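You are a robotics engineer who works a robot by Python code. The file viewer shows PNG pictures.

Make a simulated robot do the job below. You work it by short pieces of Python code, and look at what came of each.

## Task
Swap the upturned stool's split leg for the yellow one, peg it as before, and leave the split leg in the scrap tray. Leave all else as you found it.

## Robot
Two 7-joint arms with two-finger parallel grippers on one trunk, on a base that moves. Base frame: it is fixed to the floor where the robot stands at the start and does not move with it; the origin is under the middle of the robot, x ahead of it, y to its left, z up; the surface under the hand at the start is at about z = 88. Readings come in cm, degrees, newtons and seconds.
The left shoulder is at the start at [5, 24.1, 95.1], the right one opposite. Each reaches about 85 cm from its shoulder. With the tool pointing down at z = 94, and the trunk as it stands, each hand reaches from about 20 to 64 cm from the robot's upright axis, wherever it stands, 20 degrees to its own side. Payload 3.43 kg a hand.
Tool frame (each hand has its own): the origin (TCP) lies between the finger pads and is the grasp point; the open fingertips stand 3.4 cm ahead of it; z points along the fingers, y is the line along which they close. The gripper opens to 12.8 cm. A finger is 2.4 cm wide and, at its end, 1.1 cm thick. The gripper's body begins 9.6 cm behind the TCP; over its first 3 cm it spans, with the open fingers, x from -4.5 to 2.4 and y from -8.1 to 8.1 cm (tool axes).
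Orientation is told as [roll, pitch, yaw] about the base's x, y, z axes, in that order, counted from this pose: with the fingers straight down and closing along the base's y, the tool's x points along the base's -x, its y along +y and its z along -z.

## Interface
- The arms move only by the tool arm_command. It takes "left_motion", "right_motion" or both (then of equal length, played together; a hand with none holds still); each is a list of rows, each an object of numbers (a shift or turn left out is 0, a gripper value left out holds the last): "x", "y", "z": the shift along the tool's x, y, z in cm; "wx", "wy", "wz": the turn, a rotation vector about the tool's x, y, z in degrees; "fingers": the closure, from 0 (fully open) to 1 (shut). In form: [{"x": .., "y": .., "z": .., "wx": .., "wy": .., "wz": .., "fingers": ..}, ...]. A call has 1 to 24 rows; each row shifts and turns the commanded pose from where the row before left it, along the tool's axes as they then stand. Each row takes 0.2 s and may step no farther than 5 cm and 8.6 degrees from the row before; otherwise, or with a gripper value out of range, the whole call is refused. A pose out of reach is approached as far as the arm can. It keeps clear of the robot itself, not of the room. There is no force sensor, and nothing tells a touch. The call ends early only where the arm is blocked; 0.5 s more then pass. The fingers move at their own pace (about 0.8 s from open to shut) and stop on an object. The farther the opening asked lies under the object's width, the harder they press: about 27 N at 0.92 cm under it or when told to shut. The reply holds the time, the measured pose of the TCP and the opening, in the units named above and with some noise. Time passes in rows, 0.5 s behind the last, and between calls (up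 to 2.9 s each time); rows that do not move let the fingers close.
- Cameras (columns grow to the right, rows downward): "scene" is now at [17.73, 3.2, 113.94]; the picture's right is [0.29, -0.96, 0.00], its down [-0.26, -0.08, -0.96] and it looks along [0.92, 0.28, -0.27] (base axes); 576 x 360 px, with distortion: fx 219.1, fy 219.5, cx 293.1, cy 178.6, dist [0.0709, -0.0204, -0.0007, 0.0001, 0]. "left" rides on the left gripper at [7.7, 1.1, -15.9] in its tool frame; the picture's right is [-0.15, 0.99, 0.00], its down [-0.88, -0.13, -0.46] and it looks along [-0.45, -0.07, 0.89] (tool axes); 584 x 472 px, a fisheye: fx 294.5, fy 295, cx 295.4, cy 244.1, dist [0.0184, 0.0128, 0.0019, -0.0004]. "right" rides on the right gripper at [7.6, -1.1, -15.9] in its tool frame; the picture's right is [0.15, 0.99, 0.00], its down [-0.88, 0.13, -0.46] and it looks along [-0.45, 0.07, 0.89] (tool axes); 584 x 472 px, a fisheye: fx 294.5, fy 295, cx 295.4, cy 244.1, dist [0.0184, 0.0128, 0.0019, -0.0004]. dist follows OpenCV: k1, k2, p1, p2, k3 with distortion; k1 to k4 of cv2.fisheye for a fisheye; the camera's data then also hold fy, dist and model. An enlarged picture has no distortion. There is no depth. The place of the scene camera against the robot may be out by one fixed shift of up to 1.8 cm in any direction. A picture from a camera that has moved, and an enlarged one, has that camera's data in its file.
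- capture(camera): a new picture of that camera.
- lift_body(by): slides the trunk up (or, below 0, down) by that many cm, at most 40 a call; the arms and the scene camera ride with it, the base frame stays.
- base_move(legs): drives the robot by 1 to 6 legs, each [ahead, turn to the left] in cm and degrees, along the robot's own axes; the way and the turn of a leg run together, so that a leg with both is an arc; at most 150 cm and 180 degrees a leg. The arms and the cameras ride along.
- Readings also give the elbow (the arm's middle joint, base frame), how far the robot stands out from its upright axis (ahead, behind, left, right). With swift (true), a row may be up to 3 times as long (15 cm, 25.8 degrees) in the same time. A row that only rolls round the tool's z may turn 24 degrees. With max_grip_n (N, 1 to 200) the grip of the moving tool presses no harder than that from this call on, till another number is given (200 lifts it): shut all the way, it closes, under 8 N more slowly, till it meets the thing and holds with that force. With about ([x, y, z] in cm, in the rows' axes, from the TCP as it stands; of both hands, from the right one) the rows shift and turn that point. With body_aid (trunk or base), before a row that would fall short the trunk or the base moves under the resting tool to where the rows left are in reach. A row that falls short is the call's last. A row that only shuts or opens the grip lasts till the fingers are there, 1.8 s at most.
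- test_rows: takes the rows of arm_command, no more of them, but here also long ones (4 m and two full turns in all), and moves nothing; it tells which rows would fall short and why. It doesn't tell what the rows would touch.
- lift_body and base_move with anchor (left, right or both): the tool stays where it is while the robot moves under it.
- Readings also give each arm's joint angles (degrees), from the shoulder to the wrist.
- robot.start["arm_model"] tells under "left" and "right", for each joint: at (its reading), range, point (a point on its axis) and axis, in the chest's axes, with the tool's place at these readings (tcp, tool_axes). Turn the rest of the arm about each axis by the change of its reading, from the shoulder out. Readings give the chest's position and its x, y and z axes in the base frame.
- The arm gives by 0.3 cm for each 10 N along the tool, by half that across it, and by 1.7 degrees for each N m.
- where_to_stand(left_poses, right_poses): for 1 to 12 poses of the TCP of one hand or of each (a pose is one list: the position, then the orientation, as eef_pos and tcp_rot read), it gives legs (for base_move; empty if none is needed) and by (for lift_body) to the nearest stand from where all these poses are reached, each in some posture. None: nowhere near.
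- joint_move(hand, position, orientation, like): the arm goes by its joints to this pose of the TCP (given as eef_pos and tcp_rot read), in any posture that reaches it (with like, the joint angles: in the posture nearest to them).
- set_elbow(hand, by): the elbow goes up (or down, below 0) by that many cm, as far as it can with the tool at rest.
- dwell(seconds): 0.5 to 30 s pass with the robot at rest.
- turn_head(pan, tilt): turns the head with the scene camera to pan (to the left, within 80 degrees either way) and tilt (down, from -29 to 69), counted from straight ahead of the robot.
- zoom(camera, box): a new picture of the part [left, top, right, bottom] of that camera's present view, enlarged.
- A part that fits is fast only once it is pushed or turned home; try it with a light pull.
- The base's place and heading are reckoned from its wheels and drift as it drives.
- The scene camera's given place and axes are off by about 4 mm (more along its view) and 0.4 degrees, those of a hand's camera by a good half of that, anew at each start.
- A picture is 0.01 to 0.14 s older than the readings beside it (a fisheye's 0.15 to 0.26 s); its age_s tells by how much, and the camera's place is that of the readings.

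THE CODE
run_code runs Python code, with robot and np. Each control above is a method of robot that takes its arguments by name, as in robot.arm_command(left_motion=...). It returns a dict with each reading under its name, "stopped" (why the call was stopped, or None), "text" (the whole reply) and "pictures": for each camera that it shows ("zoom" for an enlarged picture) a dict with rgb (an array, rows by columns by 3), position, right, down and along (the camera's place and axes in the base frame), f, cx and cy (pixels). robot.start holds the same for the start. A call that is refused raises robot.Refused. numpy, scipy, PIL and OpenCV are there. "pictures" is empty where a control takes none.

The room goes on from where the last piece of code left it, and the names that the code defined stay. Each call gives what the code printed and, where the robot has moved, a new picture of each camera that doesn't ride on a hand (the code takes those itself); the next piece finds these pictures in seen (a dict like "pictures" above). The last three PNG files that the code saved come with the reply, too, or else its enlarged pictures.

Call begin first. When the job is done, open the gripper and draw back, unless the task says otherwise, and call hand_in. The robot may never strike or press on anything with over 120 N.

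Request:
begin()

```text
The code runs in /workdir/runs/start0.
time_s: 0.0
left_eef_pos: [28.81, 9.87, 111.96]
left_tcp_rot: [0.1, -0.1, -0.1]
left_grip_width: 12.81
left_joint angles: [155.5, 22.4, -98.9, 80.8, -30.6, 114.1, -112.9]
left_elbow: [17.26, 34.13, 121.8]
right_eef_pos: [49.58, -19.9, 108.6]
right_tcp_rot: [0.0, -0.1, 0.0]
right_grip_width: 12.81
right_joint angles: [146.6, -17.6, 142.9, 43.2, 35.2, 112.5, 169.1]
right_elbow: [22.74, -15.92, 119.49]
trunk travel left (down, up): [-12.2, 27.9]
robot x, y, heading: [-0.28, 0.18, 0.0]
stands out: [54.1, 28.0, 40.7, 30.5]
chest position: [-0.08, 0.01, 95.1]
chest axes: [[1.0, 0.0, 0.0], [0.0, 1.0, 0.0], [0.0, 0.0, 1.0]]
head pan, tilt: [16.6, 15.4]
at 0 s; pictures: scene
```

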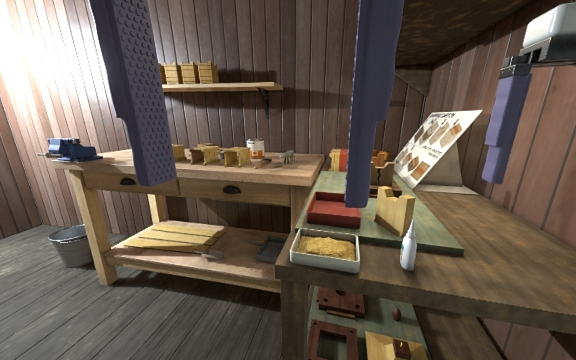

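```python
from PIL import Image
print(robot.start.keys())
print(robot.start['text'])
print(robot.start['arm_model'])
def save(p,name):
    Image.fromarray(p['rgb']).save(name)
for c in ['left','right']:
    r=robot.capture(camera=c)
    print(r['text'])
    p=r['pictures'][c]
    print({k:v for k,v in p.items() if k!='rgb'})
    save(p,c+'.png')
```

```text
dict_keys(['stopped', 'text', 'time_s', 'left_eef_pos', 'left_tcp_rot', 'left_grip_width', 'left_joint angles', 'left_elbow', 'right_eef_pos', 'right_tcp_rot', 'right_grip_width', 'right_joint angles', 'right_elbow', 'trunk travel left (down, up)', 'robot x, y, heading', 'stands out', 'chest position', 'chest axes', 'head pan, tilt', 'pictures', 'arm_model'])
time_s: 0.0
left_eef_pos: [28.81, 9.87, 111.96]
left_tcp_rot: [0.1, -0.1, -0.1]
left_grip_width: 12.81
left_joint angles: [155.5, 22.4, -98.9, 80.8, -30.6, 114.1, -112.9]
left_elbow: [17.26, 34.13, 121.8]
right_eef_pos: [49.58, -19.9, 108.6]
right_tcp_rot: [0.0, -0.1, 0.0]
right_grip_width: 12.81
right_joint angles: [146.6, -17.6, 142.9, 43.2, 35.2, 112.5, 169.1]
right_elbow: [22.74, -15.92, 119.49]
trunk travel left (down, up): [-12.2, 27.9]
robot x, y, heading: [-0.28, 0.18, 0.0]
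stands out: [54.1, 28.0, 40.7, 30.5]
chest position: [-0.08, 0.01, 95.1]
chest axes: [[1.0, 0.0, 0.0], [0.0, 1.0, 0.0], [0.0, 0.0, 1.0]]
head pan, tilt: [16.6, 15.4]
{'left': {'at': [155.47, 22.44, -98.93, 80.78, -30.59, 114.15, -112.91], 'range': [[-66.0, 170.0], [-23.0, 147.0], [-147.0, 147.0], [2.0, 144.0], [-164.0, 164.0], [-115.0, 115.0], [-172.0, 172.0]], 'point': [[5.0, 17.67, 0.0], [5.0, 24.11, 0.0], [8.57, 27.67, 7.82], [17.49, 34.12, 26.62], [21.57, 27.1, 32.13], [28.82, 9.96, 40.48], [28.82, 9.96, 34.98]], 'axis': [[0.0, -1.0, 0.0], [-0.9097, 0.0, 0.4152], [-0.3838, -0.3817, -0.8408], [0.8741, 0.1435, -0.4641], [-0.3554, 0.8401, -0.4097], [0.9209, 0.3897, 0.0002], [-0.0004, 0.0005, 1.0]], 'slides': [False, False, False, False, False, False, False], 'tcp': [28.83, 9.95, 16.88], 'tool_axes': [[-1.0, -0.0004, -0.0004], [-0.0004, 1.0, -0.0005], [0.0004, -0.0005, -1.0]]}, 'right': {'at': [146.63, -17.59, 142.92, 43.25, 35.23, 112.54, 169.13], 'range': [[-66.0, 170.0], [-23.0, 147.0], [-147.0, 147.0], [2.0, 144.0], [-164.0, 164.0], [-115.0, 115.0], [-172.0, 172.0]], 'point': [[5.0, -17.68, 0.0], [5.0, -24.12, 0.0], [9.88, -21.31, 7.4], [22.79, -15.9, 24.11], [31.1, -16.31, 29.29], [49.6, -19.86, 37.12], [49.6, -19.86, 31.62]], 'axis': [[0.0, -1.0, 0.0], [0.8351, 0.0, -0.5501], [0.5244, 0.3021, 0.7961], [0.3709, 0.7605, -0.5329], [0.9071, -0.1737, 0.3834], [0.1881, 0.9821, -0.0002], [0.0, -0.0002, -1.0]], 'slides': [False, False, False, False, False, False, False], 'tcp': [49.6, -19.86, 13.52], 'tool_axes': [[-1.0, -0.0005, 0.0], [-0.0005, 1.0, -0.0002], [0.0, -0.0002, -1.0]]}}
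taken
{'position': array([ 21.06,  11.02, 127.87]), 'right': array([1.453e-01, 9.894e-01, 2.000e-04]), 'down': array([ 0.8809, -0.1295,  0.4552]), 'along': array([ 0.4504, -0.066 , -0.8904]), 'f': 294.5, 'cx': 295.4, 'cy': 244.1, 'fy': 295.0, 'dist': array([ 0.0184,  0.0128,  0.0019, -0.0004]), 'model': 'fisheye', 'age_s': 0.231}
taken
{'position': array([ 42.05, -21.13, 124.31]), 'right': array([-0.1476,  0.9891, -0.0012]), 'down': array([0.8802, 0.1318, 0.456 ]), 'along': array([ 0.4512,  0.0662, -0.8899]), 'f': 294.5, 'cx': 295.4, 'cy': 244.1, 'fy': 295.0, 'dist': array([ 0.0184,  0.0128,  0.0019, -0.0004]), 'model': 'fisheye', 'age_s': 0.206}
at 0 s; pictures: left.png, right.png
```

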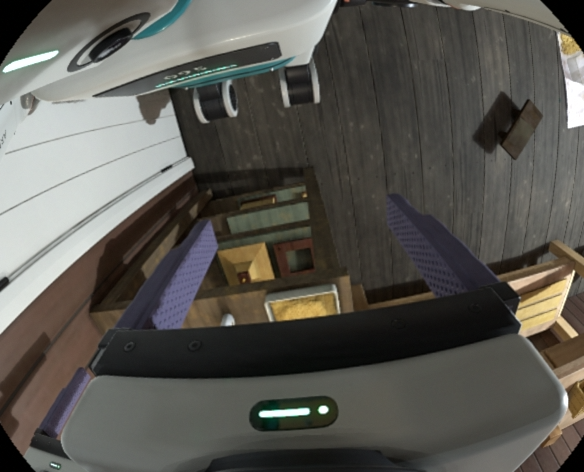

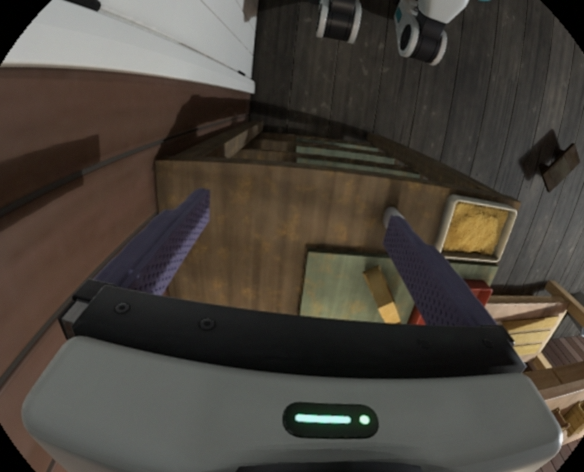

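```python
r=robot.turn_head(pan=-5,tilt=25)
print(r['text'])
print(r['pictures'].keys())
r=robot.zoom(camera='scene',box=[130,60,370,240])
print({k:v for k,v in r['pictures']['zoom'].items() if k!='rgb'}, r['pictures']['zoom']['rgb'].shape)
```

```text
time_s: 1.2
left_eef_pos: [28.81, 9.87, 111.96]
left_tcp_rot: [0.1, -0.1, -0.1]
left_grip_width: 12.81
left_joint angles: [155.5, 22.4, -98.9, 80.8, -30.6, 114.2, -112.9]
left_elbow: [17.26, 34.13, 121.8]
right_eef_pos: [49.58, -19.9, 108.6]
right_tcp_rot: [0.0, -0.1, 0.0]
right_grip_width: 12.81
right_joint angles: [146.6, -17.6, 142.9, 43.2, 35.2, 112.5, 169.1]
right_elbow: [22.74, -15.92, 119.49]
trunk travel left (down, up): [-12.2, 27.9]
robot x, y, heading: [-0.28, 0.18, 0.0]
stands out: [54.1, 28.0, 40.7, 30.5]
chest position: [-0.08, 0.01, 95.1]
chest axes: [[1.0, 0.0, 0.0], [0.0, 1.0, 0.0], [0.0, 0.0, 1.0]]
head pan, tilt: [-5.1, 25.0]
dict_keys([])
{'position': array([ 17.92,  -0.97, 112.07]), 'right': array([-0.0881, -0.9961,  0.    ]), 'down': array([-0.4216,  0.0373, -0.906 ]), 'along': array([ 0.9025, -0.0798, -0.4233]), 'f': 444.2, 'cx': 370.9, 'cy': 234.9, 'age_s': 0.056} (358, 576, 3)
at 1 s; pictures: scene, 005_zoom.png
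```

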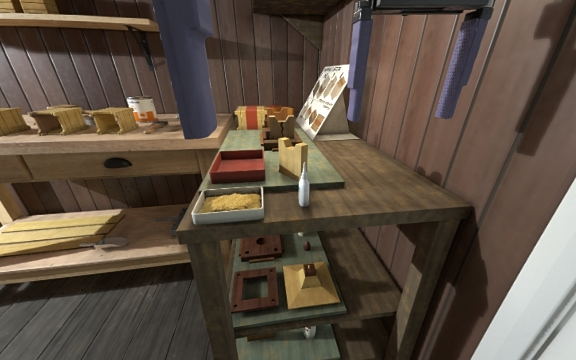

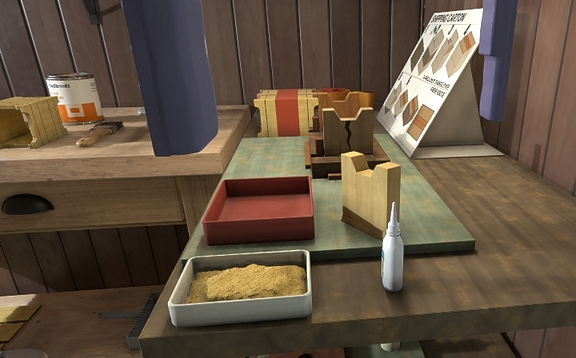

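```python
r=robot.lift_body(by=25)
print(r['text'])
r=robot.turn_head(pan=-5,tilt=35)
r=robot.zoom(camera='scene',box=[200,90,380,240])
r=robot.zoom(camera='scene',box=[240,115,320,175])
```

```text
time_s: 2.3
left_eef_pos: [28.89, 9.91, 113.43]
left_tcp_rot: [0.1, -0.1, -0.1]
left_grip_width: 12.81
left_joint angles: [155.5, 22.3, -98.9, 80.6, -30.6, 114.3, -112.9]
left_elbow: [17.62, 33.95, 123.11]
right_eef_pos: [49.72, -19.49, 109.52]
right_tcp_rot: [0.2, 0.7, 0.2]
right_grip_width: 12.81
right_joint angles: [146.3, -18.0, 143.1, 43.8, 35.4, 112.4, 169.1]
right_elbow: [22.98, -15.69, 120.55]
trunk travel left (down, up): [-13.6, 26.5]
robot x, y, heading: [-0.25, 0.17, 0.0]
stands out: [54.3, 28.0, 40.7, 30.5]
chest position: [0.06, 0.02, 96.52]
chest axes: [[1.0, 0.0, -0.0002], [0.0, 1.0, 0.0], [0.0002, 0.0, 1.0]]
head pan, tilt: [-5.1, 25.1]
stopped: the arm was blocked; the commanded pose is now the measured one
at 3 s; pictures: scene, 009_zoom.png, 010_zoom.png
```

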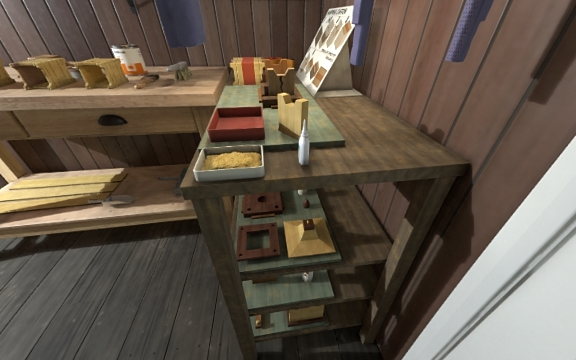

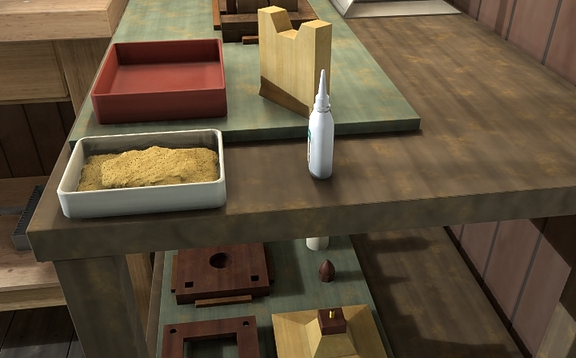

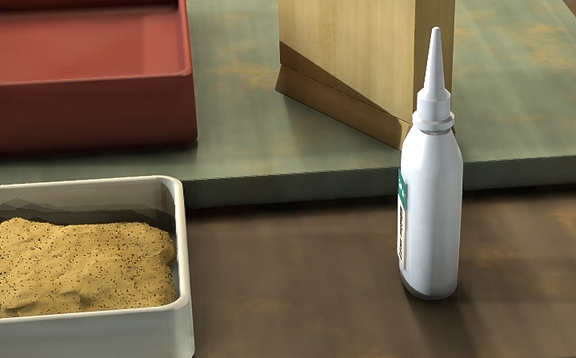

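```python
r=robot.turn_head(pan=-20,tilt=-29)
save(robot.capture(camera='scene')['pictures']['scene'],'a.png')
r=robot.turn_head(pan=-60,tilt=-29)
save(robot.capture(camera='scene')['pictures']['scene'],'b.png')
r=robot.turn_head(pan=30,tilt=-29)
```

```text
at 9 s; pictures: scene, a.png, b.png
```

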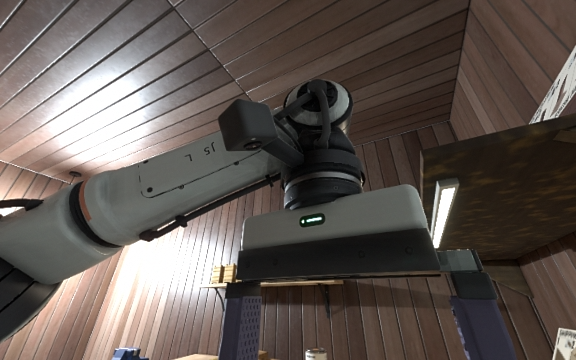

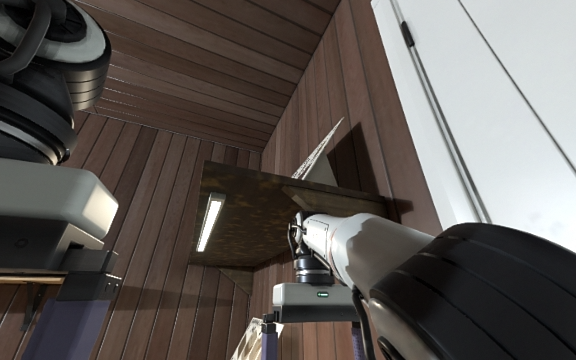

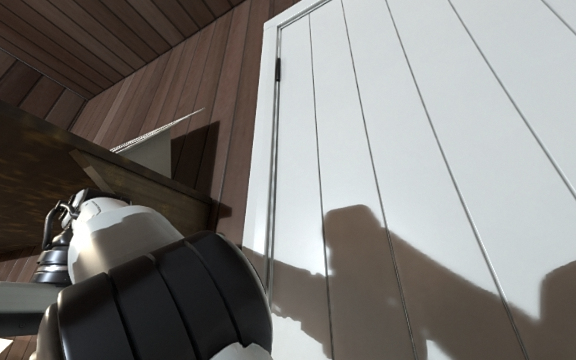

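```python
import cv2
from scipy.spatial.transform import Rotation as Rot
np.set_printoptions(precision=2,suppress=True,linewidth=150)
r=robot.lift_body(by=-3)
print(r['text'])
PICS={}
def cap(c,name):
    p=robot.capture(camera=c)['pictures'][c]; PICS[name]=p; save(p,name+'.png'); return p
def zm(c,box,name):
    p=robot.zoom(camera=c,box=[int(b) for b in box])['pictures']['zoom']; PICS[name]=p; save(p,name+'.png'); return p
robot.turn_head(pan=-20,tilt=-15)
p=cap('scene','s1'); print({k:v for k,v in p.items() if k!='rgb'})
robot.turn_head(pan=-60,tilt=10)
p=cap('scene','s2')
robot.turn_head(pan=-5,tilt=15)
```

```text
time_s: 9.8
left_eef_pos: [28.92, 10.0, 110.56]
left_tcp_rot: [0.1, -0.1, -0.1]
left_grip_width: 12.81
left_joint angles: [155.6, 22.3, -99.1, 80.4, -30.5, 114.4, -113.2]
left_elbow: [17.63, 33.89, 120.08]
right_eef_pos: [49.68, -19.62, 106.45]
right_tcp_rot: [0.1, 0.7, 0.2]
right_grip_width: 12.81
right_joint angles: [146.4, -17.8, 143.8, 43.7, 34.9, 112.3, 169.3]
right_elbow: [22.93, -16.15, 117.64]
trunk travel left (down, up): [-10.6, 29.5]
robot x, y, heading: [-0.28, 0.18, 0.0]
stands out: [54.3, 28.0, 40.7, 30.5]
chest position: [-0.01, 0.13, 93.45]
chest axes: [[1.0, 0.0, -0.0001], [0.0, 1.0, 0.0], [0.0001, 0.0, 1.0]]
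head pan, tilt: [29.9, -28.6]
{'position': array([ 16.31,  -3.38, 118.09]), 'right': array([-0.34, -0.94,  0.  ]), 'down': array([ 0.24, -0.09, -0.97]), 'along': array([ 0.91, -0.33,  0.26]), 'f': 219.1, 'cx': 293.1, 'cy': 178.6, 'fy': 219.5, 'dist': array([ 0.07, -0.02, -0.  ,  0.  ,  0.  ]), 'model': 'radial', 'age_s': 0.038}
at 14 s; pictures: scene, s1.png, s2.png
```

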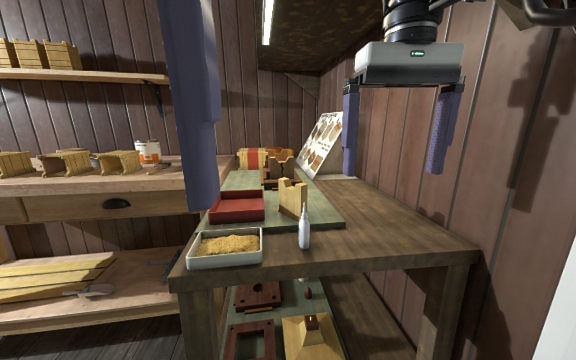

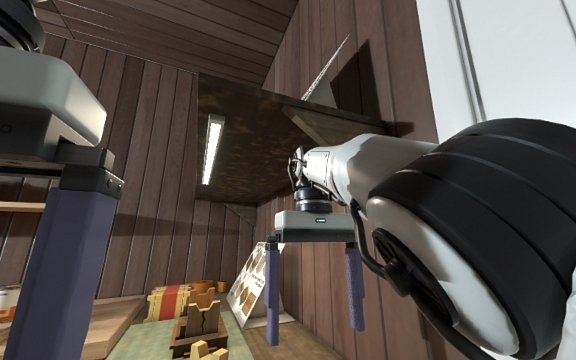

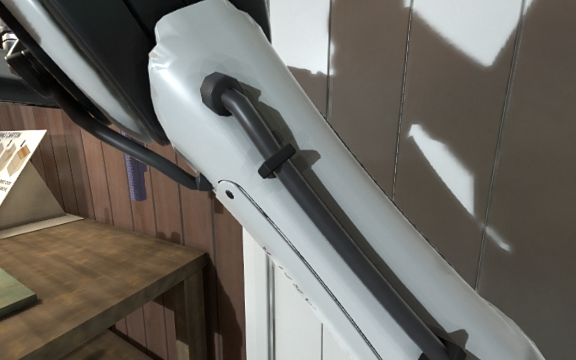

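```python
def ray(p,u,v):
    K=np.array([[p['f'],0,p['cx']],[0,p.get('fy',p['f']),p['cy']],[0,0,1.]])
    pt=np.array([[[u,v]]],float)
    m=p.get('model')
    if m=='fisheye':
        xd=(u-p['cx'])/p['f']; yd=(v-p['cy'])/p['fy']; td=np.hypot(xd,yd); t=td; k=p['dist']
        for i in range(30): t=td/(1+k[0]*t**2+k[1]*t**4+k[2]*t**6+k[3]*t**8)
        s=np.sin(t)/max(td,1e-9); c=np.array([xd*s,yd*s,np.cos(t)])
    elif m=='radial':
        x,y=cv2.undistortPointsIter(pt,K,np.array(p['dist'],float),None,None,(3,50,1e-9))[0,0]; c=np.array([x,y,1])
    else:
        c=np.array([(u-p['cx'])/p['f'],(v-p['cy'])/p.get('fy',p['f']),1])
    d=c[0]*np.array(p['right'])+c[1]*np.array(p['down'])+c[2]*np.array(p['along'])
    return np.array(p['position'],float),d/np.linalg.norm(d)
def onz(p,u,v,z):
    o,d=ray(p,u,v); return o+d*(z-o[2])/d[2]
def onplane(p,u,v,P,n):
    o,d=ray(p,u,v); return o+d*np.dot(np.array(P)-o,n)/np.dot(d,n)
def tri(*obs):
    A=np.zeros((3,3));b=np.zeros(3);R=[]
    for p,u,v in obs:
        if isinstance(p,str): p=PICS[p]
        o,d=ray(p,u,v);M=np.eye(3)-np.outer(d,d);A+=M;b+=M@o;R.append((o,M))
    X=np.linalg.solve(A,b)
    return X,np.array([np.linalg.norm(M@(X-o)) for o,M in R])
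def proj(p,X):
    X=np.atleast_2d(X)-np.array(p['position'])
    c=np.stack([X@p['right'],X@p['down'],X@p['along']],1)
    m=p.get('model')
    if m=='fisheye':
        rr=np.hypot(c[:,0],c[:,1]);t=np.arctan2(rr,c[:,2]);k=p['dist']
        td=t*(1+k[0]*t**2+k[1]*t**4+k[2]*t**6+k[3]*t**8); x=c[:,0]/rr*td;y=c[:,1]/rr*td
    else:
        x=c[:,0]/c[:,2];y=c[:,1]/c[:,2]
        if m=='radial':
            k1,k2,p1,p2,k3=p['dist'];r2=x*x+y*y;f=1+k1*r2+k2*r2**2+k3*r2**3
            x,y=x*f+2*p1*x*y+p2*(r2+2*x*x),y*f+p1*(r2+2*y*y)+2*p2*x*y
    return np.stack([x*p['f']+p['cx'],y*p.get('fy',p['f'])+p['cy']],1)
s=seen['scene'];PICS['s3']=s
for n,(u,v) in dict(FL=(168,281),FR=(483,251),BR=(357,178),matFR=(346,224),matFL=(194,236),glue=(305,249),yel=(298,221)).items():
    print(n,onz(s,u,v,88))
s1=PICS['s1']
print('shelf', [onz(s1,u,v,z) for z in (138,142) for u,v in [(198,82),(196,201),(257,204),(388,135)]])
print(tri((s,258,70),(s1,196,201)))
zm('scene',[225,135,315,200],'z1')
zm('scene',[250,140,310,200],'z2')
```

```text
FL [49.52 15.71 88.  ]
FR [ 53.03 -40.18  88.  ]
BR [107.46 -36.71  88.  ]
matFR [ 65.56 -18.09  88.  ]
matFL [63.18 16.47 88.  ]
glue [55.88 -6.7  88.  ]
yel [68.13 -6.69 88.  ]
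shelf [array([ 44.27,  -0.22, 138.  ]), array([148.91,   5.52, 138.  ]), array([149.47, -28.27, 138.  ]), array([ 48.01, -35.04, 138.  ]), array([ 49.89,   0.41, 142.  ]), array([175.55,   7.31, 142.  ]), array([176.22, -33.26, 142.  ]), array([ 54.38, -41.4 , 142.  ])]
(array([165.92,   6.84, 140.61]), array([0.19, 0.19]))
at 14 s; pictures: z1.png, z2.png
```

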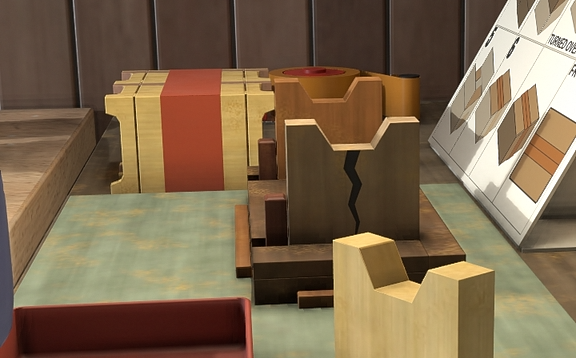

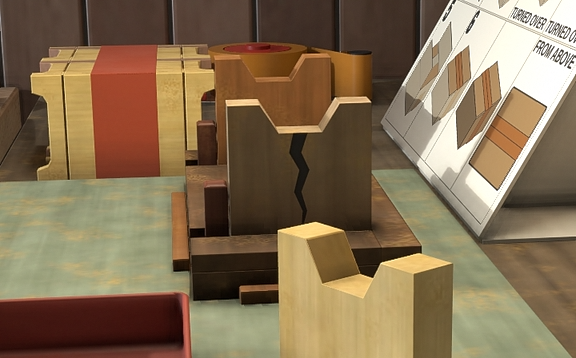

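```python
robot.turn_head(pan=35,tilt=45)
p=cap('scene','s4')
robot.turn_head(pan=79,tilt=35)
p=cap('scene','s5')
robot.turn_head(pan=30,tilt=20)
PICS['s6']=robot.capture(camera='scene')['pictures']['scene']
```

```text
at 19 s; pictures: scene, s4.png, s5.png
```

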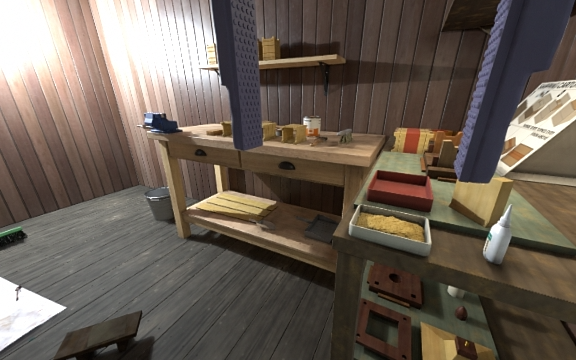

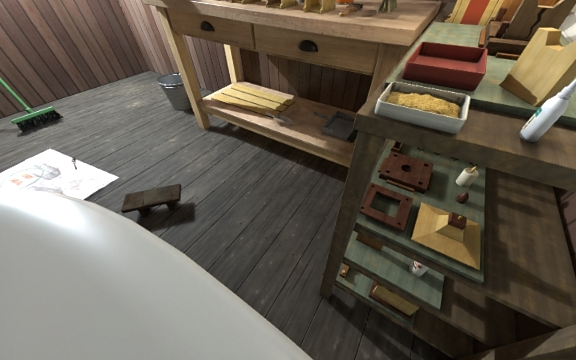

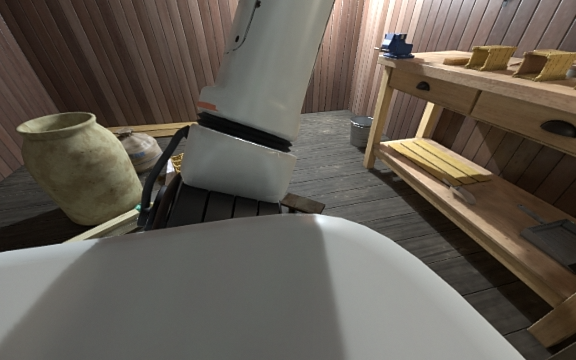

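```python
s4=PICS['s4'];s6=PICS['s6'];s5=PICS['s5']
for n,(u,v) in dict(leg_far=(203,128),bucket=(180,110),tableleg=(325,297),paper=(118,177),thing=(155,212),broom=(60,120)).items():
    print(n,onz(s4,u,v,0))
print('bench2 top corner',tri((s6,150,134),(s5,378,55)))
for z in (88,90,92):
    print(z,onz(s6,150,134,z),onz(s6,372,164,z),onz(s6,386,136,z))
print('vase',onz(s5,100,220,0), onz(s5,137,212,0))
print(onz(s6,184,238,0))
robot.turn_head(pan=45,tilt=50)
p=cap('scene','s7')
zm('scene',[110,140,290,260],'z3')
```

```text
leg_far [109.   167.77   0.  ]
bucket [117.16 210.83   0.  ]
tableleg [49.94 12.68 -0.  ]
paper [ 36.65 164.     0.  ]
thing [ 33.66 117.26   0.  ]
broom [ 45.22 276.11   0.  ]
bench2 top corner (array([117.81, 200.36,  84.18]), array([1.59, 1.59]))
88 [100.44 165.2   88.  ] [101.81  20.15  88.  ] [174.03  26.22  88.  ]
90 [ 93.3 151.6  90. ] [94.55 18.9  90.  ] [160.62  24.46  90.  ]
92 [ 86.16 138.    92.  ] [87.29 17.66 92.  ] [147.2  22.7  92. ]
vase [-95.06 139.99   0.  ] [-74.89 143.41   0.  ]
[109.3  165.71   0.  ]
at 20 s; pictures: scene, s7.png, z3.png
```

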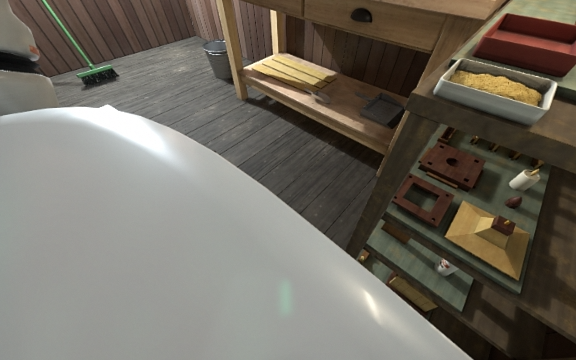

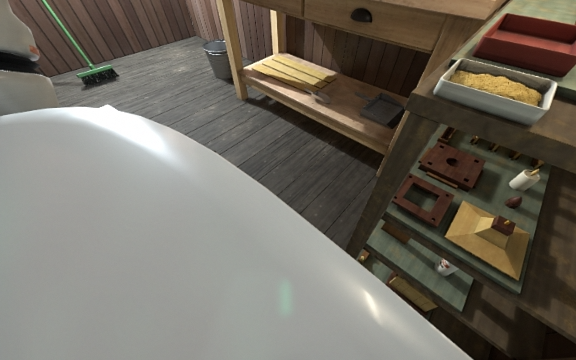

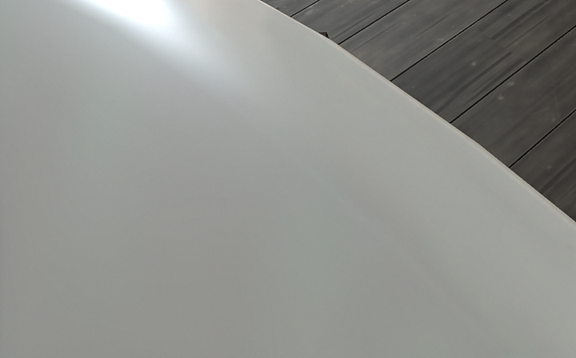

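```python
R0=np.diag([-1.,1,-1])
def rpy2R(rpy): return Rot.from_euler('xyz',rpy,degrees=True).as_matrix()@R0
def R2rpy(R): return Rot.from_matrix(R@R0.T).as_euler('xyz',degrees=True)
ST={}
def upd(r):
    if 'left_eef_pos' in r: ST.update(r)
    if r.get('stopped'): print('!! STOPPED:',r['stopped'])
    return r
def state(): return upd(robot.dwell(seconds=0.5))
def pose(h): return np.array(ST[h+'_eef_pos'],float),rpy2R(ST[h+'_tcp_rot'])
def show(h=None):
    for k in ([h] if h else ['left','right']):
        print(k,ST[k+'_eef_pos'],ST[k+'_tcp_rot'],'w',ST[k+'_grip_width'],'elb',ST[k+'_elbow'],'q',ST[k+'_joint angles'])
    if not h: print('base',ST['robot x, y, heading'],'chest',ST['chest position'],'out',ST['stands out'],'t',ST['time_s'])
def mkrows(P,R,P1,R1,step=3.,astep=6.,n=None):
    dP=np.array(P1,float)-P; rv=Rot.from_matrix(R.T@R1).as_rotvec()
    if n is None: n=max(1,int(np.ceil(max(np.linalg.norm(dP)/step,np.degrees(np.linalg.norm(rv))/astep))))
    rows=[];Rc=R.copy()
    for i in range(n):
        d=Rc.T@(dP/n); w=np.degrees(rv/n)
        rows.append(dict(x=float(d[0]),y=float(d[1]),z=float(d[2]),wx=float(w[0]),wy=float(w[1]),wz=float(w[2])))
        Rc=Rc@Rot.from_rotvec(rv/n).as_matrix()
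    return rows
def move(h,P1=None,R1=None,step=3.,astep=6.,d=None,quiet=False,**kw):
    P,R=pose(h)
    if d is not None: P1=P+np.array(d,float)
    if P1 is None: P1=P
    if R1 is None: R1=R
    R1=np.array(R1,float)
    if R1.shape==(3,): R1=rpy2R(R1)
    rows=mkrows(P,R,P1,R1,step,astep)
    for i in range(0,len(rows),24):
        r=upd(robot.arm_command(**{h+'_motion':rows[i:i+24]},**kw))
        if r.get('stopped'): break
        if 'short' in r['text']: print(r['text'][-400:]); break
    if not quiet: show(h)
    return r
def test(h,P1,R1):
    P,R=pose(h);R1=np.array(R1,float)
    if R1.shape==(3,): R1=rpy2R(R1)
    n=max(1,min(24,len(mkrows(P,R,P1,R1))))
    return robot.test_rows(**{h+'_motion':mkrows(P,R,P1,R1,n=n)})['text']
# kinematics
AM=robot.start['arm_model']
def fk(h,q):
    m=AM[h];T=np.eye(4);pts=[]
    for i in range(7):
        a=np.array(m['axis'][i]);a=a/np.linalg.norm(a);p=np.array(m['point'][i])
        pts.append(T[:3,:3]@p+T[:3,3])
        Ri=Rot.from_rotvec(a*np.radians(q[i]-m['at'][i])).as_matrix()
        Ti=np.eye(4);Ti[:3,:3]=Ri;Ti[:3,3]=p-Ri@p;T=T@Ti
    return T[:3,:3]@np.array(m['tcp'])+T[:3,3],T[:3,:3]@np.array(m['tool_axes']).T,np.array(pts)
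state();show()
print(fk('right',ST['right_joint angles'])[0]+np.array(ST['chest position']))
print(test('right',[32,-19.6,105],[0,0,0]))
```

```text
left [28.93, 10.01, 110.54] [0.1, -0.1, -0.1] w 12.81 elb [17.34, 34.12, 120.04] q [155.6, 22.3, -99.1, 80.4, -30.6, 114.3, -113.1]
right [49.66, -19.63, 106.47] [0.1, 0.6, 0.2] w 12.81 elb [22.93, -16.15, 117.64] q [146.4, -17.8, 143.7, 43.7, 34.9, 112.3, 169.3]
base [-0.28, 0.18, 0.0] chest [-0.01, 0.13, 93.45] out [54.3, 28.0, 40.7, 30.5] t 20.9
[ 49.63 -19.43 106.45]
right hand would fall short: row 1, 2, 3, 4, 5, 6 (row 1: the arm would meet the robot's body; short by 2.8 cm and 0.0 degrees; another posture of the arm reaches the last pose; with body_aid the robot looks for a place from which the rows are in reach)
at 21 s; pictures: scene
```

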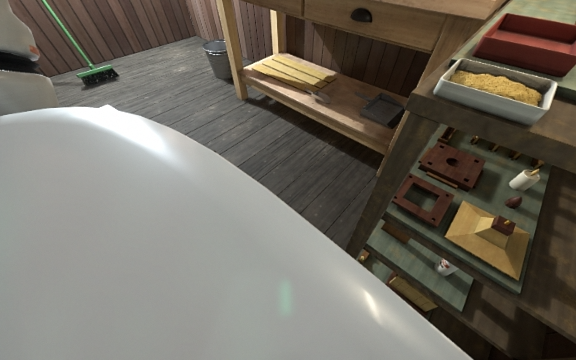

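```python
print('lamp',[onz(s1,u,v,z) for z in (137,139) for u,v in [(217,120),(207,184)]])
print('glue top',onplane(PICS['s3'],303,203,[57,0,0],[1,0,0]),'yel top',onplane(PICS['s3'],283,178,[75,0,0],[1,0,0]))
for P,R in [([42,-24,104],[0,0,0]),([40,-19.6,98],[0,0,0]),([44,-19.6,106],[0,-20,0]),([42,-10,106],[0,0,0]),([48,-19.6,103],[0,0,0]),([44,-19.6,106],[0,0,-30])]:
    print(P,R,test('right',P,R))
for P,R in [([25,30,108],[0,0,0]),([30,25,105],[0,0,0]),([10,50,108],[0,0,60])]:
    print(P,R,test('left',P,R))
```

```text
lamp [array([ 51.63,  -2.79, 137.  ]), array([100.09,  -0.67, 137.  ]), array([ 55.36,  -2.73, 139.  ]), array([108.96,  -0.38, 139.  ])]
glue top [57.   -6.36 97.12] yel top [75.   -3.35 97.36]
[42, -24, 104] [0, 0, 0] right hand would fall short: row 1, 2, 3, 4 (row 1: the arm would meet the robot's body; short by 2.1 cm and 0.0 degrees; another posture of the arm reaches the last pose; with body_aid the robot looks for a place from which the rows are in reach)
[40, -19.6, 98] [0, 0, 0] right hand would fall short: row 1, 2, 3, 4, 5 (row 1: the arm would meet the robot's body; short by 2.4 cm and 0.0 degrees; another posture of the arm reaches the last pose; with body_aid the robot looks for a place from which the rows are in reach)
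[44, -19.6, 106] [0, -20, 0] right hand would fall short: row 1, 2, 3, 4 (row 1: the arm would meet the robot's body; short by 1.4 cm and 5.0 degrees; another posture of the arm reaches the last pose; with body_aid the robot looks for a place from which the rows are in reach)
[42, -10, 106] [0, 0, 0] right hand would fall short: row 1, 2, 3, 4, 5 (row 1: the arm would meet the robot's body; short by 2.3 cm and 0.0 degrees; another posture of the arm reaches the last pose; with body_aid the robot looks for a place from which the rows are in reach)
[48, -19.6, 103] [0, 0, 0] right hand would fall short: row 1, 2 (row 1: the arm would meet the robot's body; short by 1.8 cm and 0.0 degrees; another posture of the arm reaches the last pose; with body_aid the robot looks for a place from which the rows are in reach)
[44, -19.6, 106] [0, 0, -30] right hand would fall short: row 1, 2, 3, 4, 5, 6 (row 1: the arm would meet the robot's body; short by 0.4 cm and 2.0 degrees; another posture of the arm reaches the last pose; with body_aid the robot looks for a place from which the rows are in reach)
[25, 30, 108] [0, 0, 0] left hand would fall short: row 5, 6, 7 (row 5: joint 1, 6 at its end (1 is at the shoulder); short by 3.0 cm and 0.0 degrees; another posture of the arm reaches the last pose; with body_aid the robot looks for a place from which the rows are in reach)
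[30, 25, 105] [0, 0, 0] every row is in reach
[10, 50, 108] [0, 0, 60] left hand would fall short: row 4, 5, 6, 7, 8, 9, 10, 11, 12, 13, 14, 15 (row 4: joint 1, 6 at its end (1 is at the shoulder); short by 2.0 cm and 3.0 degrees; another posture of the arm reaches the last pose; with body_aid the robot looks for a place from which the rows are in reach)
at 21 s; pictures: scene
```

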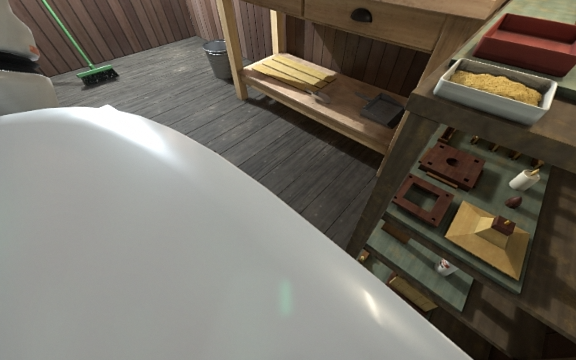

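```python
upd(robot.turn_head(pan=0,tilt=15))
for P,R in [([42,-24,104],[0,0,0]),([40,-19.6,98],[0,0,0]),([44,-19.6,106],[0,-20,0]),([48,-19.6,103],[0,0,0]),([50,-22,103],[0,0,0])]:
    print(P,R,test('right',P,R))
```

```text
[42, -24, 104] [0, 0, 0] right hand would fall short: row 1, 2, 3, 4 (row 1: the arm would meet the robot's body; short by 2.1 cm and 0.0 degrees; another posture of the arm reaches the last pose; with body_aid the robot looks for a place from which the rows are in reach)
[40, -19.6, 98] [0, 0, 0] right hand would fall short: row 1, 2, 3, 4, 5 (row 1: the arm would meet the robot's body; short by 2.4 cm and 0.0 degrees; another posture of the arm reaches the last pose; with body_aid the robot looks for a place from which the rows are in reach)
[44, -19.6, 106] [0, -20, 0] right hand would fall short: row 1, 2, 3, 4 (row 1: the arm would meet the robot's body; short by 1.4 cm and 5.0 degrees; another posture of the arm reaches the last pose; with body_aid the robot looks for a place from which the rows are in reach)
[48, -19.6, 103] [0, 0, 0] right hand would fall short: row 1, 2 (row 1: the arm would meet the robot's body; short by 1.8 cm and 0.0 degrees; another posture of the arm reaches the last pose; with body_aid the robot looks for a place from which the rows are in reach)
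[50, -22, 103] [0, 0, 0] every row is in reach
at 22 s; pictures: scene
```

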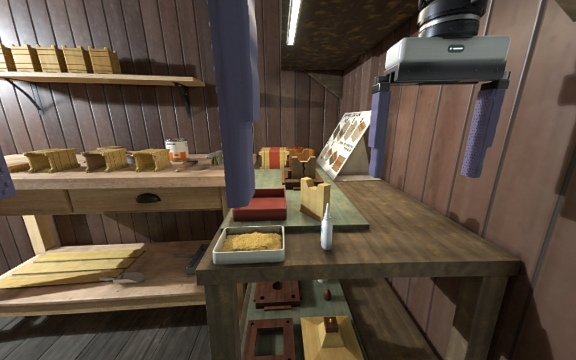

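```python
move('right',[50,-23,102.5],[0,0,0])
for P,R in [([42,-24,102],[0,0,0]),([40,-22,98],[0,0,0]),([46,-25,100],[0,0,0]),([35,-24,102],[0,0,0])]:
    print(P,R,test('right',P,R))
```

```text
right [50.07, -22.81, 102.48] [0.4, 0.4, 0.3] w 12.81 elb [22.36, -15.76, 117.81] q [147.8, -18.3, 144.1, 56.2, 33.0, 103.0, 162.7]
[42, -24, 102] [0, 0, 0] right hand would fall short: row 1, 2, 3 (row 1: the arm would meet the robot's body; short by 1.5 cm and 0.0 degrees; another posture of the arm reaches the last pose; with body_aid the robot looks for a place from which the rows are in reach)
[40, -22, 98] [0, 0, 0] right hand would fall short: row 1, 2, 3, 4 (row 1: the arm would meet the robot's body; short by 2.8 cm and 0.0 degrees; another posture of the arm reaches the last pose; with body_aid the robot looks for a place from which the rows are in reach)
[46, -25, 100] [0, 0, 0] right hand would fall short: row 1, 2 (row 1: the arm would meet the robot's body; short by 1.2 cm and 0.0 degrees; another posture of the arm reaches the last pose; with body_aid the robot looks for a place from which the rows are in reach)
[35, -24, 102] [0, 0, 0] right hand would fall short: row 1, 2, 3, 4, 5, 6 (row 1: the arm would meet the robot's body; short by 1.4 cm and 0.0 degrees; another posture of the arm reaches the last pose; with body_aid the robot looks for a place from which the rows are in reach)
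at 23 s; pictures: scene
```

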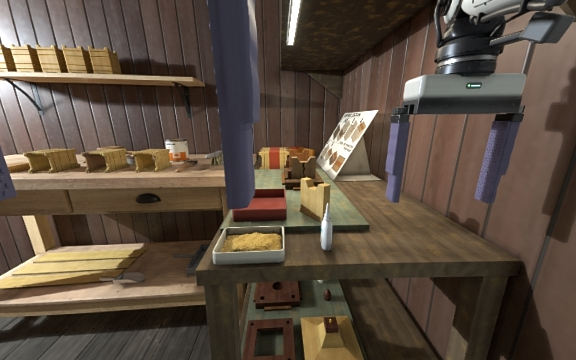

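```python
from scipy.optimize import least_squares
def chest():
    return np.array(ST['chest position'],float),np.array(ST['chest axes'],float).T
def fkw(h,q,C=None):
    c,A=C or chest();P,R,pts=fk(h,q);return A@P+c,A@R,pts@A.T+c
def ik(h,P,R,q0,C=None,elbow=None,we=0.05,lim=True,margin=0):
    R=np.array(R,float)
    if R.shape==(3,):R=rpy2R(R)
    rg=np.array(AM[h]['range']);lo,hi=(rg[:,0]+margin,rg[:,1]-margin) if lim else (rg[:,0]-400,rg[:,1]+400)
    def f(q):
        p,r,pts=fkw(h,q,C)
        e=[p-P,Rot.from_matrix(R.T@r).as_rotvec()*30,0.001*(q-np.array(q0))]
        if elbow is not None:e.append(we*(pts[3]-elbow))
        return np.concatenate(e)
    s=least_squares(f,np.clip(q0,lo+1e-3,hi-1e-3),bounds=(lo,hi))
    return s.x,np.linalg.norm(f(s.x)[:6])
def swing(h,P,R,q0,angs,C=None):
    q,e=ik(h,P,R,q0,C,lim=False);_,_,pts=fkw(h,q,C);S,E,W=pts[1],pts[3],pts[5];ax=(W-S)/np.linalg.norm(W-S)
    out=[]
    for a in angs:
        Et=S+Rot.from_rotvec(ax*np.radians(a)).apply(E-S)
        q,e=ik(h,P,R,q,C,elbow=Et,lim=False);out.append((a,q.copy(),fkw(h,q,C)[2][3],e))
    return out
P,R=pose('right')
for a,q,E,e in swing('right',P,R,ST['right_joint angles'],range(0,200,15)): print(a,q.round(0),E,round(e,2))
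```

```text
0 [148. -18. 144.  56.  33. 103. 163.] [ 22.29 -15.55 117.87] 0.0
15 [151. -12. 158.  56.  21. 100. 169.] [ 21.33 -18.27 119.29] 0.0
30 [153.  -6. 172.  56.   9.  98. 176.] [ 20.81 -21.38 120.12] 0.0
45 [153.   1. 185.  56.  -3.  98. 183.] [ 20.79 -24.65 120.27] 0.0
60 [152.   8. 198.  56. -15.  99. 190.] [ 21.26 -27.84 119.73] 0.0
75 [149.  14. 212.  56. -27. 101. 197.] [ 22.19 -30.73 118.54] 0.0
90 [144.  20. 227.  56. -39. 105. 203.] [ 23.52 -33.13 116.77] 0.0
105 [138.  24. 243.  56. -51. 110. 209.] [ 25.15 -34.88 114.55] 0.0
120 [131.  26. 259.  56. -62. 116. 213.] [ 26.98 -35.86 112.04] 0.0
135 [123.  26. 276.  56. -74. 123. 216.] [ 28.89 -36.   109.39] 0.0
150 [116.  24. 292.  56. -86. 130. 217.] [ 30.74 -35.29 106.79] 0.0
165 [ 109.   21.  308.   56. -100.  137.  217.] [ 32.4  -33.78 104.42] 0.0
180 [ 104.   16.  323.   56. -115.  144.  214.] [ 33.77 -31.57 102.44] 0.0
195 [ 101.   10.  337.   56. -135.  150.  206.] [ 34.74 -28.84 100.99] 0.0
at 23 s; pictures: none, as the robot has not moved
```

```python
p=cap('right','r1')
print(proj(p,[57,-6.4,97]))
z=zm('scene',[290,170,370,260],'z4')
```

```text
[[447.   299.02]]
at 23 s; pictures: r1.png, z4.png
```

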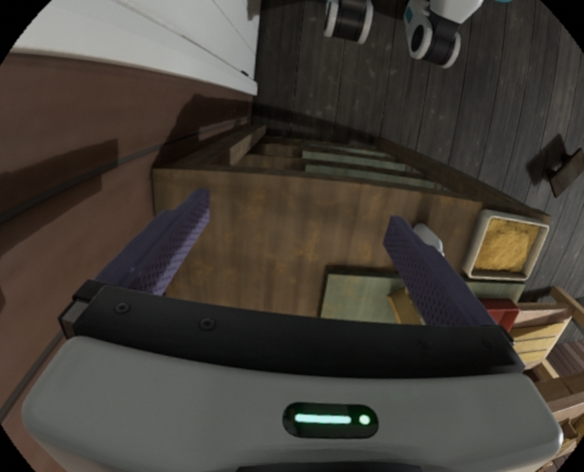

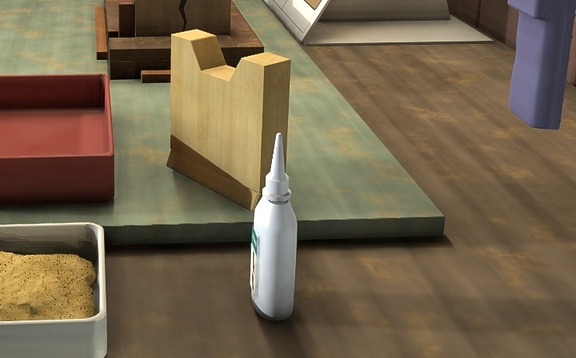

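```python
z4=PICS['z4'];r1=PICS['r1']
print('mat corner top',tri((z4,444,217),(r1,328,273)))
print('table FR',tri((PICS['s3'],483,251),(r1,152,169)))
for zt in (86,87,88):
    b=onz(z4,273,311,zt);print(zt,b,onplane(z4,279,133,b,[1,0,0]))
```

```text
mat corner top (array([ 60.23, -16.85,  90.53]), array([1., 1.]))
table FR (array([ 50.49, -37.75,  89.69]), array([0.28, 0.28]))
86 [59.78 -7.12 86.  ] [59.78 -7.03 96.15]
87 [58.21 -6.86 87.  ] [58.21 -6.77 96.76]
88 [56.64 -6.59 88.  ] [56.64 -6.5  97.38]
at 23 s; pictures: none, as the robot has not moved
```

```python
print('wall',onz(r1,257,92,0),onz(r1,260,5,0),onz(r1,252,122,0))
print('wheels',onz(r1,348,20,7),onz(r1,435,45,7))
l1=cap('left','l1')
```

```text
wall [ 39.29 -38.74   0.  ] [  4.38 -42.6   -0.  ] [ 51.32 -39.18   0.  ]
wheels [ 7.28 -9.85  7.  ] [ 7.39 24.49  7.  ]
at 23 s; pictures: l1.png
```

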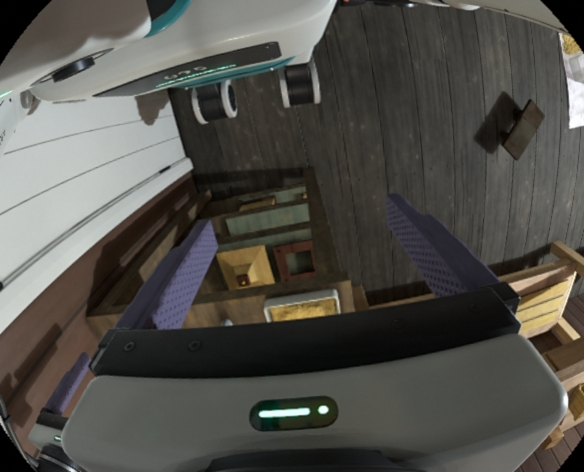

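```python
upd(robot.lift_body(by=1.5));show()
r=upd(robot.base_move(legs=[[0,15]]));show()
```

```text
left [28.77, 10.04, 111.89] [0.1, -0.1, -0.1] w 12.81 elb [17.38, 33.75, 121.4] q [155.5, 22.3, -98.8, 80.2, -30.6, 114.6, -113.0]
right [50.06, -22.79, 104.1] [0.2, 0.1, 0.2] w 12.81 elb [22.38, -15.51, 119.39] q [147.9, -18.1, 144.3, 55.5, 32.6, 103.4, 163.0]
base [-0.28, 0.18, 0.0] chest [-0.02, -0.12, 94.86] out [54.6, 28.0, 40.7, 31.0] t 24.0
left [25.15, 17.2, 112.02] [0.0, 0.0, 15.4] w 12.81 elb [7.93, 37.68, 121.73] q [155.5, 22.3, -98.8, 80.3, -30.6, 114.6, -113.0]
right [54.23, -8.74, 104.0] [0.1, 0.2, 15.5] w 12.81 elb [25.42, -8.91, 119.1] q [147.8, -18.2, 144.2, 55.6, 32.7, 103.3, 162.9]
base [-0.15, -0.03, 15.6] chest [-0.02, -0.14, 94.86] out [54.6, 28.0, 40.7, 31.0] t 25.4
at 25 s; pictures: scene
```

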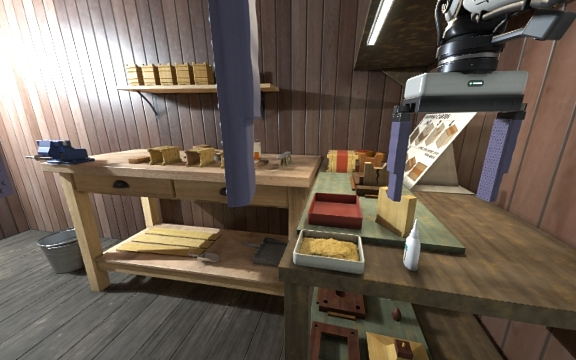

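```python
cap('right','r2')
r=upd(robot.base_move(legs=[[0,45]]));show()
if not r['stopped']:
    r=upd(robot.base_move(legs=[[30,0]]));show()
upd(robot.turn_head(pan=0,tilt=40))
cap('right','r3')
```

```text
left [5.0, 29.95, 111.92] [-0.1, 0.0, 61.4] w 12.81 elb [-21.36, 31.92, 121.2] q [155.5, 22.3, -98.8, 80.3, -30.6, 114.6, -113.0]
right [44.1, 32.94, 104.0] [0.1, 0.3, 61.5] w 12.81 elb [24.14, 12.25, 118.91] q [147.9, -18.2, 144.1, 55.7, 32.8, 103.3, 162.9]
base [-0.07, -0.07, 61.3] chest [-0.01, -0.12, 94.86] out [54.6, 28.0, 40.7, 31.0] t 27.9
left [19.28, 56.19, 111.86] [0.0, 0.0, 61.3] w 12.81 elb [-7.27, 57.99, 121.36] q [155.5, 22.3, -98.8, 80.2, -30.6, 114.6, -113.0]
right [58.39, 59.12, 103.94] [0.2, 0.4, 61.5] w 12.81 elb [38.46, 38.32, 119.06] q [147.8, -18.2, 144.1, 55.7, 32.8, 103.3, 162.9]
base [14.1, 26.31, 61.4] chest [14.18, 25.99, 94.81] out [54.6, 28.0, 40.7, 31.0] t 30.2
at 31 s; pictures: scene, r2.png, r3.png
```

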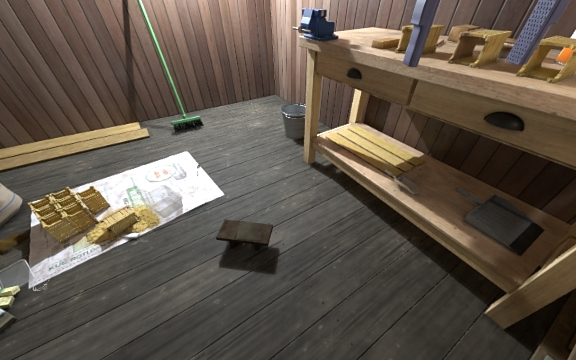

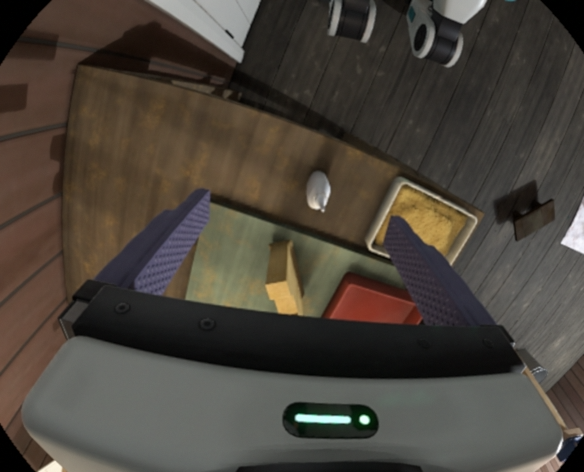

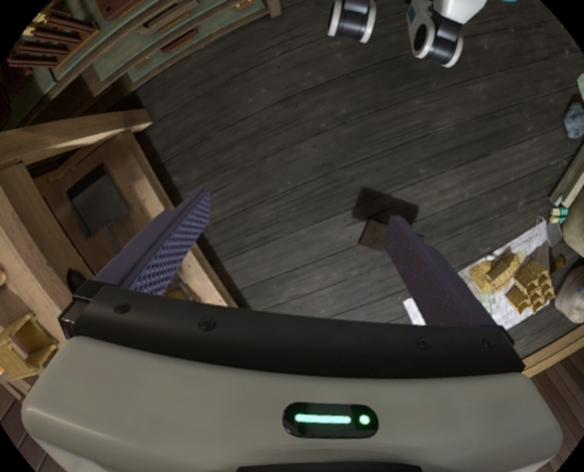

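```python
s8=seen['scene'];PICS['s8']=s8;r3=PICS['r3']
print(tri((s8,268,244),(s4,181,199)),tri((s8,217,237),(s4,122,210)))
print([onz(s8,u,v,12) for u,v in [(217,237),(268,244),(273,225),(224,220)]])
print('bench2 legs',onz(s8,309,164,0),onz(s8,501,329,0),onz(s8,484,313,0),onz(r3,150,124,0))
print('table leg',onz(r3,274,17,0))
rng=np.random.default_rng(0)
def sols(h,P,R,C=None,n=25,margin=3):
    rg=np.array(AM[h]['range']);out=[]
    for i in range(n):
        q,e=ik(h,np.array(P,float),R,rng.uniform(rg[:,0],rg[:,1]),C,margin=margin)
        if e<0.2: out.append((q,fkw(h,q,C)[2][3],np.minimum(q-rg[:,0],rg[:,1]-q).min()))
    return sorted(out,key=lambda t:-t[2])
C0=(np.array([0,0,110.]),np.eye(3))
for P,R in [([50,-10,100],[0,0,0]),([55,-10,98],[0,-45,0])]:
    print(P,R)
    for q,E,m in sols('right',P,R,C0)[:8]: print(q.round(0),E,round(m))
```

```text
(array([ 44.47, 106.13,   7.7 ]), array([1.28, 1.28])) (array([ 21.97, 119.82,  12.25]), array([1.03, 1.03]))
[array([ 21.  , 120.46,  12.  ]), array([ 42.35, 103.7 ,  12.  ]), array([ 49.54, 113.3 ,  12.  ]), array([ 27.1 , 129.81,  12.  ])]
bench2 legs [106.24 165.62   0.  ] [113.87  28.94   0.  ] [114.11  35.48   0.  ] [114.29  34.28   0.  ]
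table leg [50.61 15.53  0.  ]
[50, -10, 100] [0, 0, 0]
[ 114.   22. -100.   81.  -68.   93. -123.] [ 32.13 -34.08 121.42] 22
[ 101.   22.  -82.   81.  -82.  104. -120.] [ 33.79 -34.15 116.  ] 11
[  96.   21.  -73.   81.  -88.  110. -119.] [ 34.39 -33.6  113.43] 5
[  93.   21.  -69.   81.   90. -112.   61.] [ 34.6  -33.26 112.38] 3
[  93.   21.  -69.   81.   90. -112.   61.] [ 34.6  -33.26 112.38] 3
[  93.   21.  -69.   81.   90. -112.   61.] [ 34.6  -33.26 112.38] 3
[  93.   21.  -69.   81.   90. -112.   61.] [ 34.6  -33.26 112.38] 3
[55, -10, 98] [0, -45, 0]
[ 107.   32. -100.  114.   58.  -78.   88.] [ 31.13 -39.04 117.74] 30
[ 97.  33. -89. 114.  53. -85.  83.] [ 31.87 -39.34 113.42] 30
[ 124.   27. -119.  114.   65.  -64.   96.] [ 29.11 -36.68 125.05] 28
[ 125.   26. -121.  114. -115.   63.  -84.] [ 28.87 -36.33 125.7 ] 26
[ 90.  32. -81. 114.  49. -90.  79.] [ 32.22 -39.1  110.25] 25
[ 133.   21. -130.  114.   69.  -55.  100.] [ 27.39 -33.99 129.15] 17
[ 134.   21. -131.  114.   69.  -54.  101.] [ 27.21 -33.69 129.5 ] 16
[ 136.   19. -134.  114. -110.   51.  -78.] [ 26.6  -32.62 130.66] 13
at 31 s; pictures: none, as the robot has not moved
```

```python
r=upd(robot.base_move(legs=[[25,0]]))
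upd(robot.lift_body(by=17));upd(robot.turn_head(pan=0,tilt=20));show()
def b2w(P,rpy=None):
    x,y,th=ST['robot x, y, heading'];A=Rot.from_euler('z',th,degrees=True).as_matrix()
    Pw=A@np.array(P,float)+[x,y,0]
    return (Pw,A@rpy2R(rpy)) if rpy is not None else Pw
P,R=b2w([42,-22,112],[0,-20,0])
q,e=ik('right',P,R,[114,22,-100,81,-68,93,-123]);print(q,e)
try:
    r=upd(robot.joint_move(hand='right',position=P.tolist(),orientation=R2rpy(R).tolist(),like=q.tolist()));show()
except robot.Refused as ex: print(ex)
```

```text
left [31.3, 78.45, 128.9] [-0.1, 0.0, 61.4] w 12.81 elb [4.61, 80.03, 138.57] q [155.5, 22.3, -98.8, 80.2, -30.6, 114.6, -113.0]
right [70.46, 81.46, 120.94] [0.3, 0.2, 61.7] w 12.81 elb [50.27, 60.52, 136.09] q [147.8, -18.2, 144.0, 55.6, 32.8, 103.4, 162.8]
base [26.44, 48.35, 61.5] chest [26.23, 48.4, 111.84] out [54.6, 28.0, 40.7, 31.0] t 37.3
[ 129.49   52.4   -92.35  113.76  -73.76   97.1  -118.01] 0.00015896983844346593
it found no way there; nothing moved
at 37 s; pictures: scene
```

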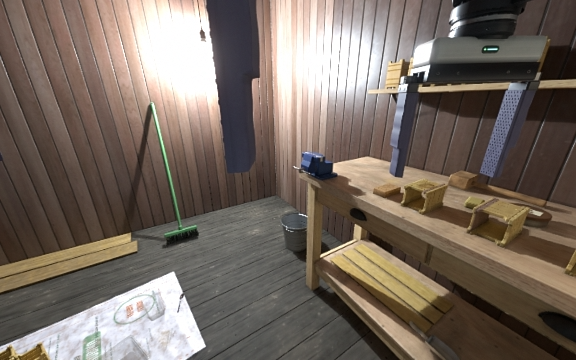

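```python
P,R=b2w([35,28,118],[0,-10,0]);print(test('left',P,R))
move('left',P,R)
done=False
for Pb,rb in [([50,-24,118],[0,-45,0]),([60,-24,120],[0,-80,0]),([70,-24,121],[0,-90,0])]:
    P,R=b2w(Pb,rb)
    ss=[s for s in sols('right',P,R,n=20) if s[0][2]<0]
    for q,E,m in ss[:5]:
        print(Pb,q.round(0),round(m))
        try:
            r=upd(robot.joint_move(hand='right',position=P.tolist(),orientation=R2rpy(R).tolist(),like=q.tolist()));show();done=True;break
        except robot.Refused as ex: print(ex)
    if done:break
```

```text
every row is in reach
left [18.49, 92.55, 118.07] [0.3, -10.0, 61.7] w 12.81 elb [-9.82, 84.73, 127.79] q [150.8, 57.1, -105.2, 107.1, -55.5, 108.7, -127.7]
[50, -24, 118] [133.  56. -95. 114.  86. -85.  59.] 30
it found no way there; nothing moved
[50, -24, 118] [119.  55. -78. 114.  81. -93.  58.] 22
it found no way there; nothing moved
[50, -24, 118] [ 167.   44. -138.  114.  -77.   60. -123.] 3
it found no way there; nothing moved
[50, -24, 118] [  92.   45.  -44.  114.   68. -112.   53.] 3
it found no way there; nothing moved
[50, -24, 118] [  92.   45.  -44.  114.   68. -112.   53.] 3
it found no way there; nothing moved
[60, -24, 120] [ 76.  50. -47. 120.  28. -78.  54.] 24
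it found no way there; nothing moved
[60, -24, 120] [ 68.  43. -36. 120.  25. -82.  46.] 24
it found no way there; nothing moved
[60, -24, 120] [ 71.  47. -41. 120.  27. -80.  50.] 24
it found no way there; nothing moved
[60, -24, 120] [ 56.  23. -15. 120.  14. -90.  24.] 24
it found no way there; nothing moved
[60, -24, 120] [ 125.   57. -106.  120.   36.  -61.   81.] 24
it found no way there; nothing moved
[70, -24, 121] [ 62.  29. -30. 100.   9. -61.  36.] 44
solution.py:74: UserWarning: Gimbal lock detected. Setting third angle to zero since it is not possible to uniquely determine all angles.
it found no way there; nothing moved
[70, -24, 121] [ 56.  17. -16. 100.   5. -63.  20.] 40
it found no way there; nothing moved
[70, -24, 121] [ 55.  14. -12. 100.   4. -63.  16.] 37
it found no way there; nothing moved
[70, -24, 121] [ 121.   46. -115.  100.   16.  -48.   96.] 32
it found no way there; nothing moved
[70, -24, 121] [ 126.   44. -123.  100.   16.  -47.  102.] 24
it found no way there; nothing moved
at 40 s; pictures: scene
```

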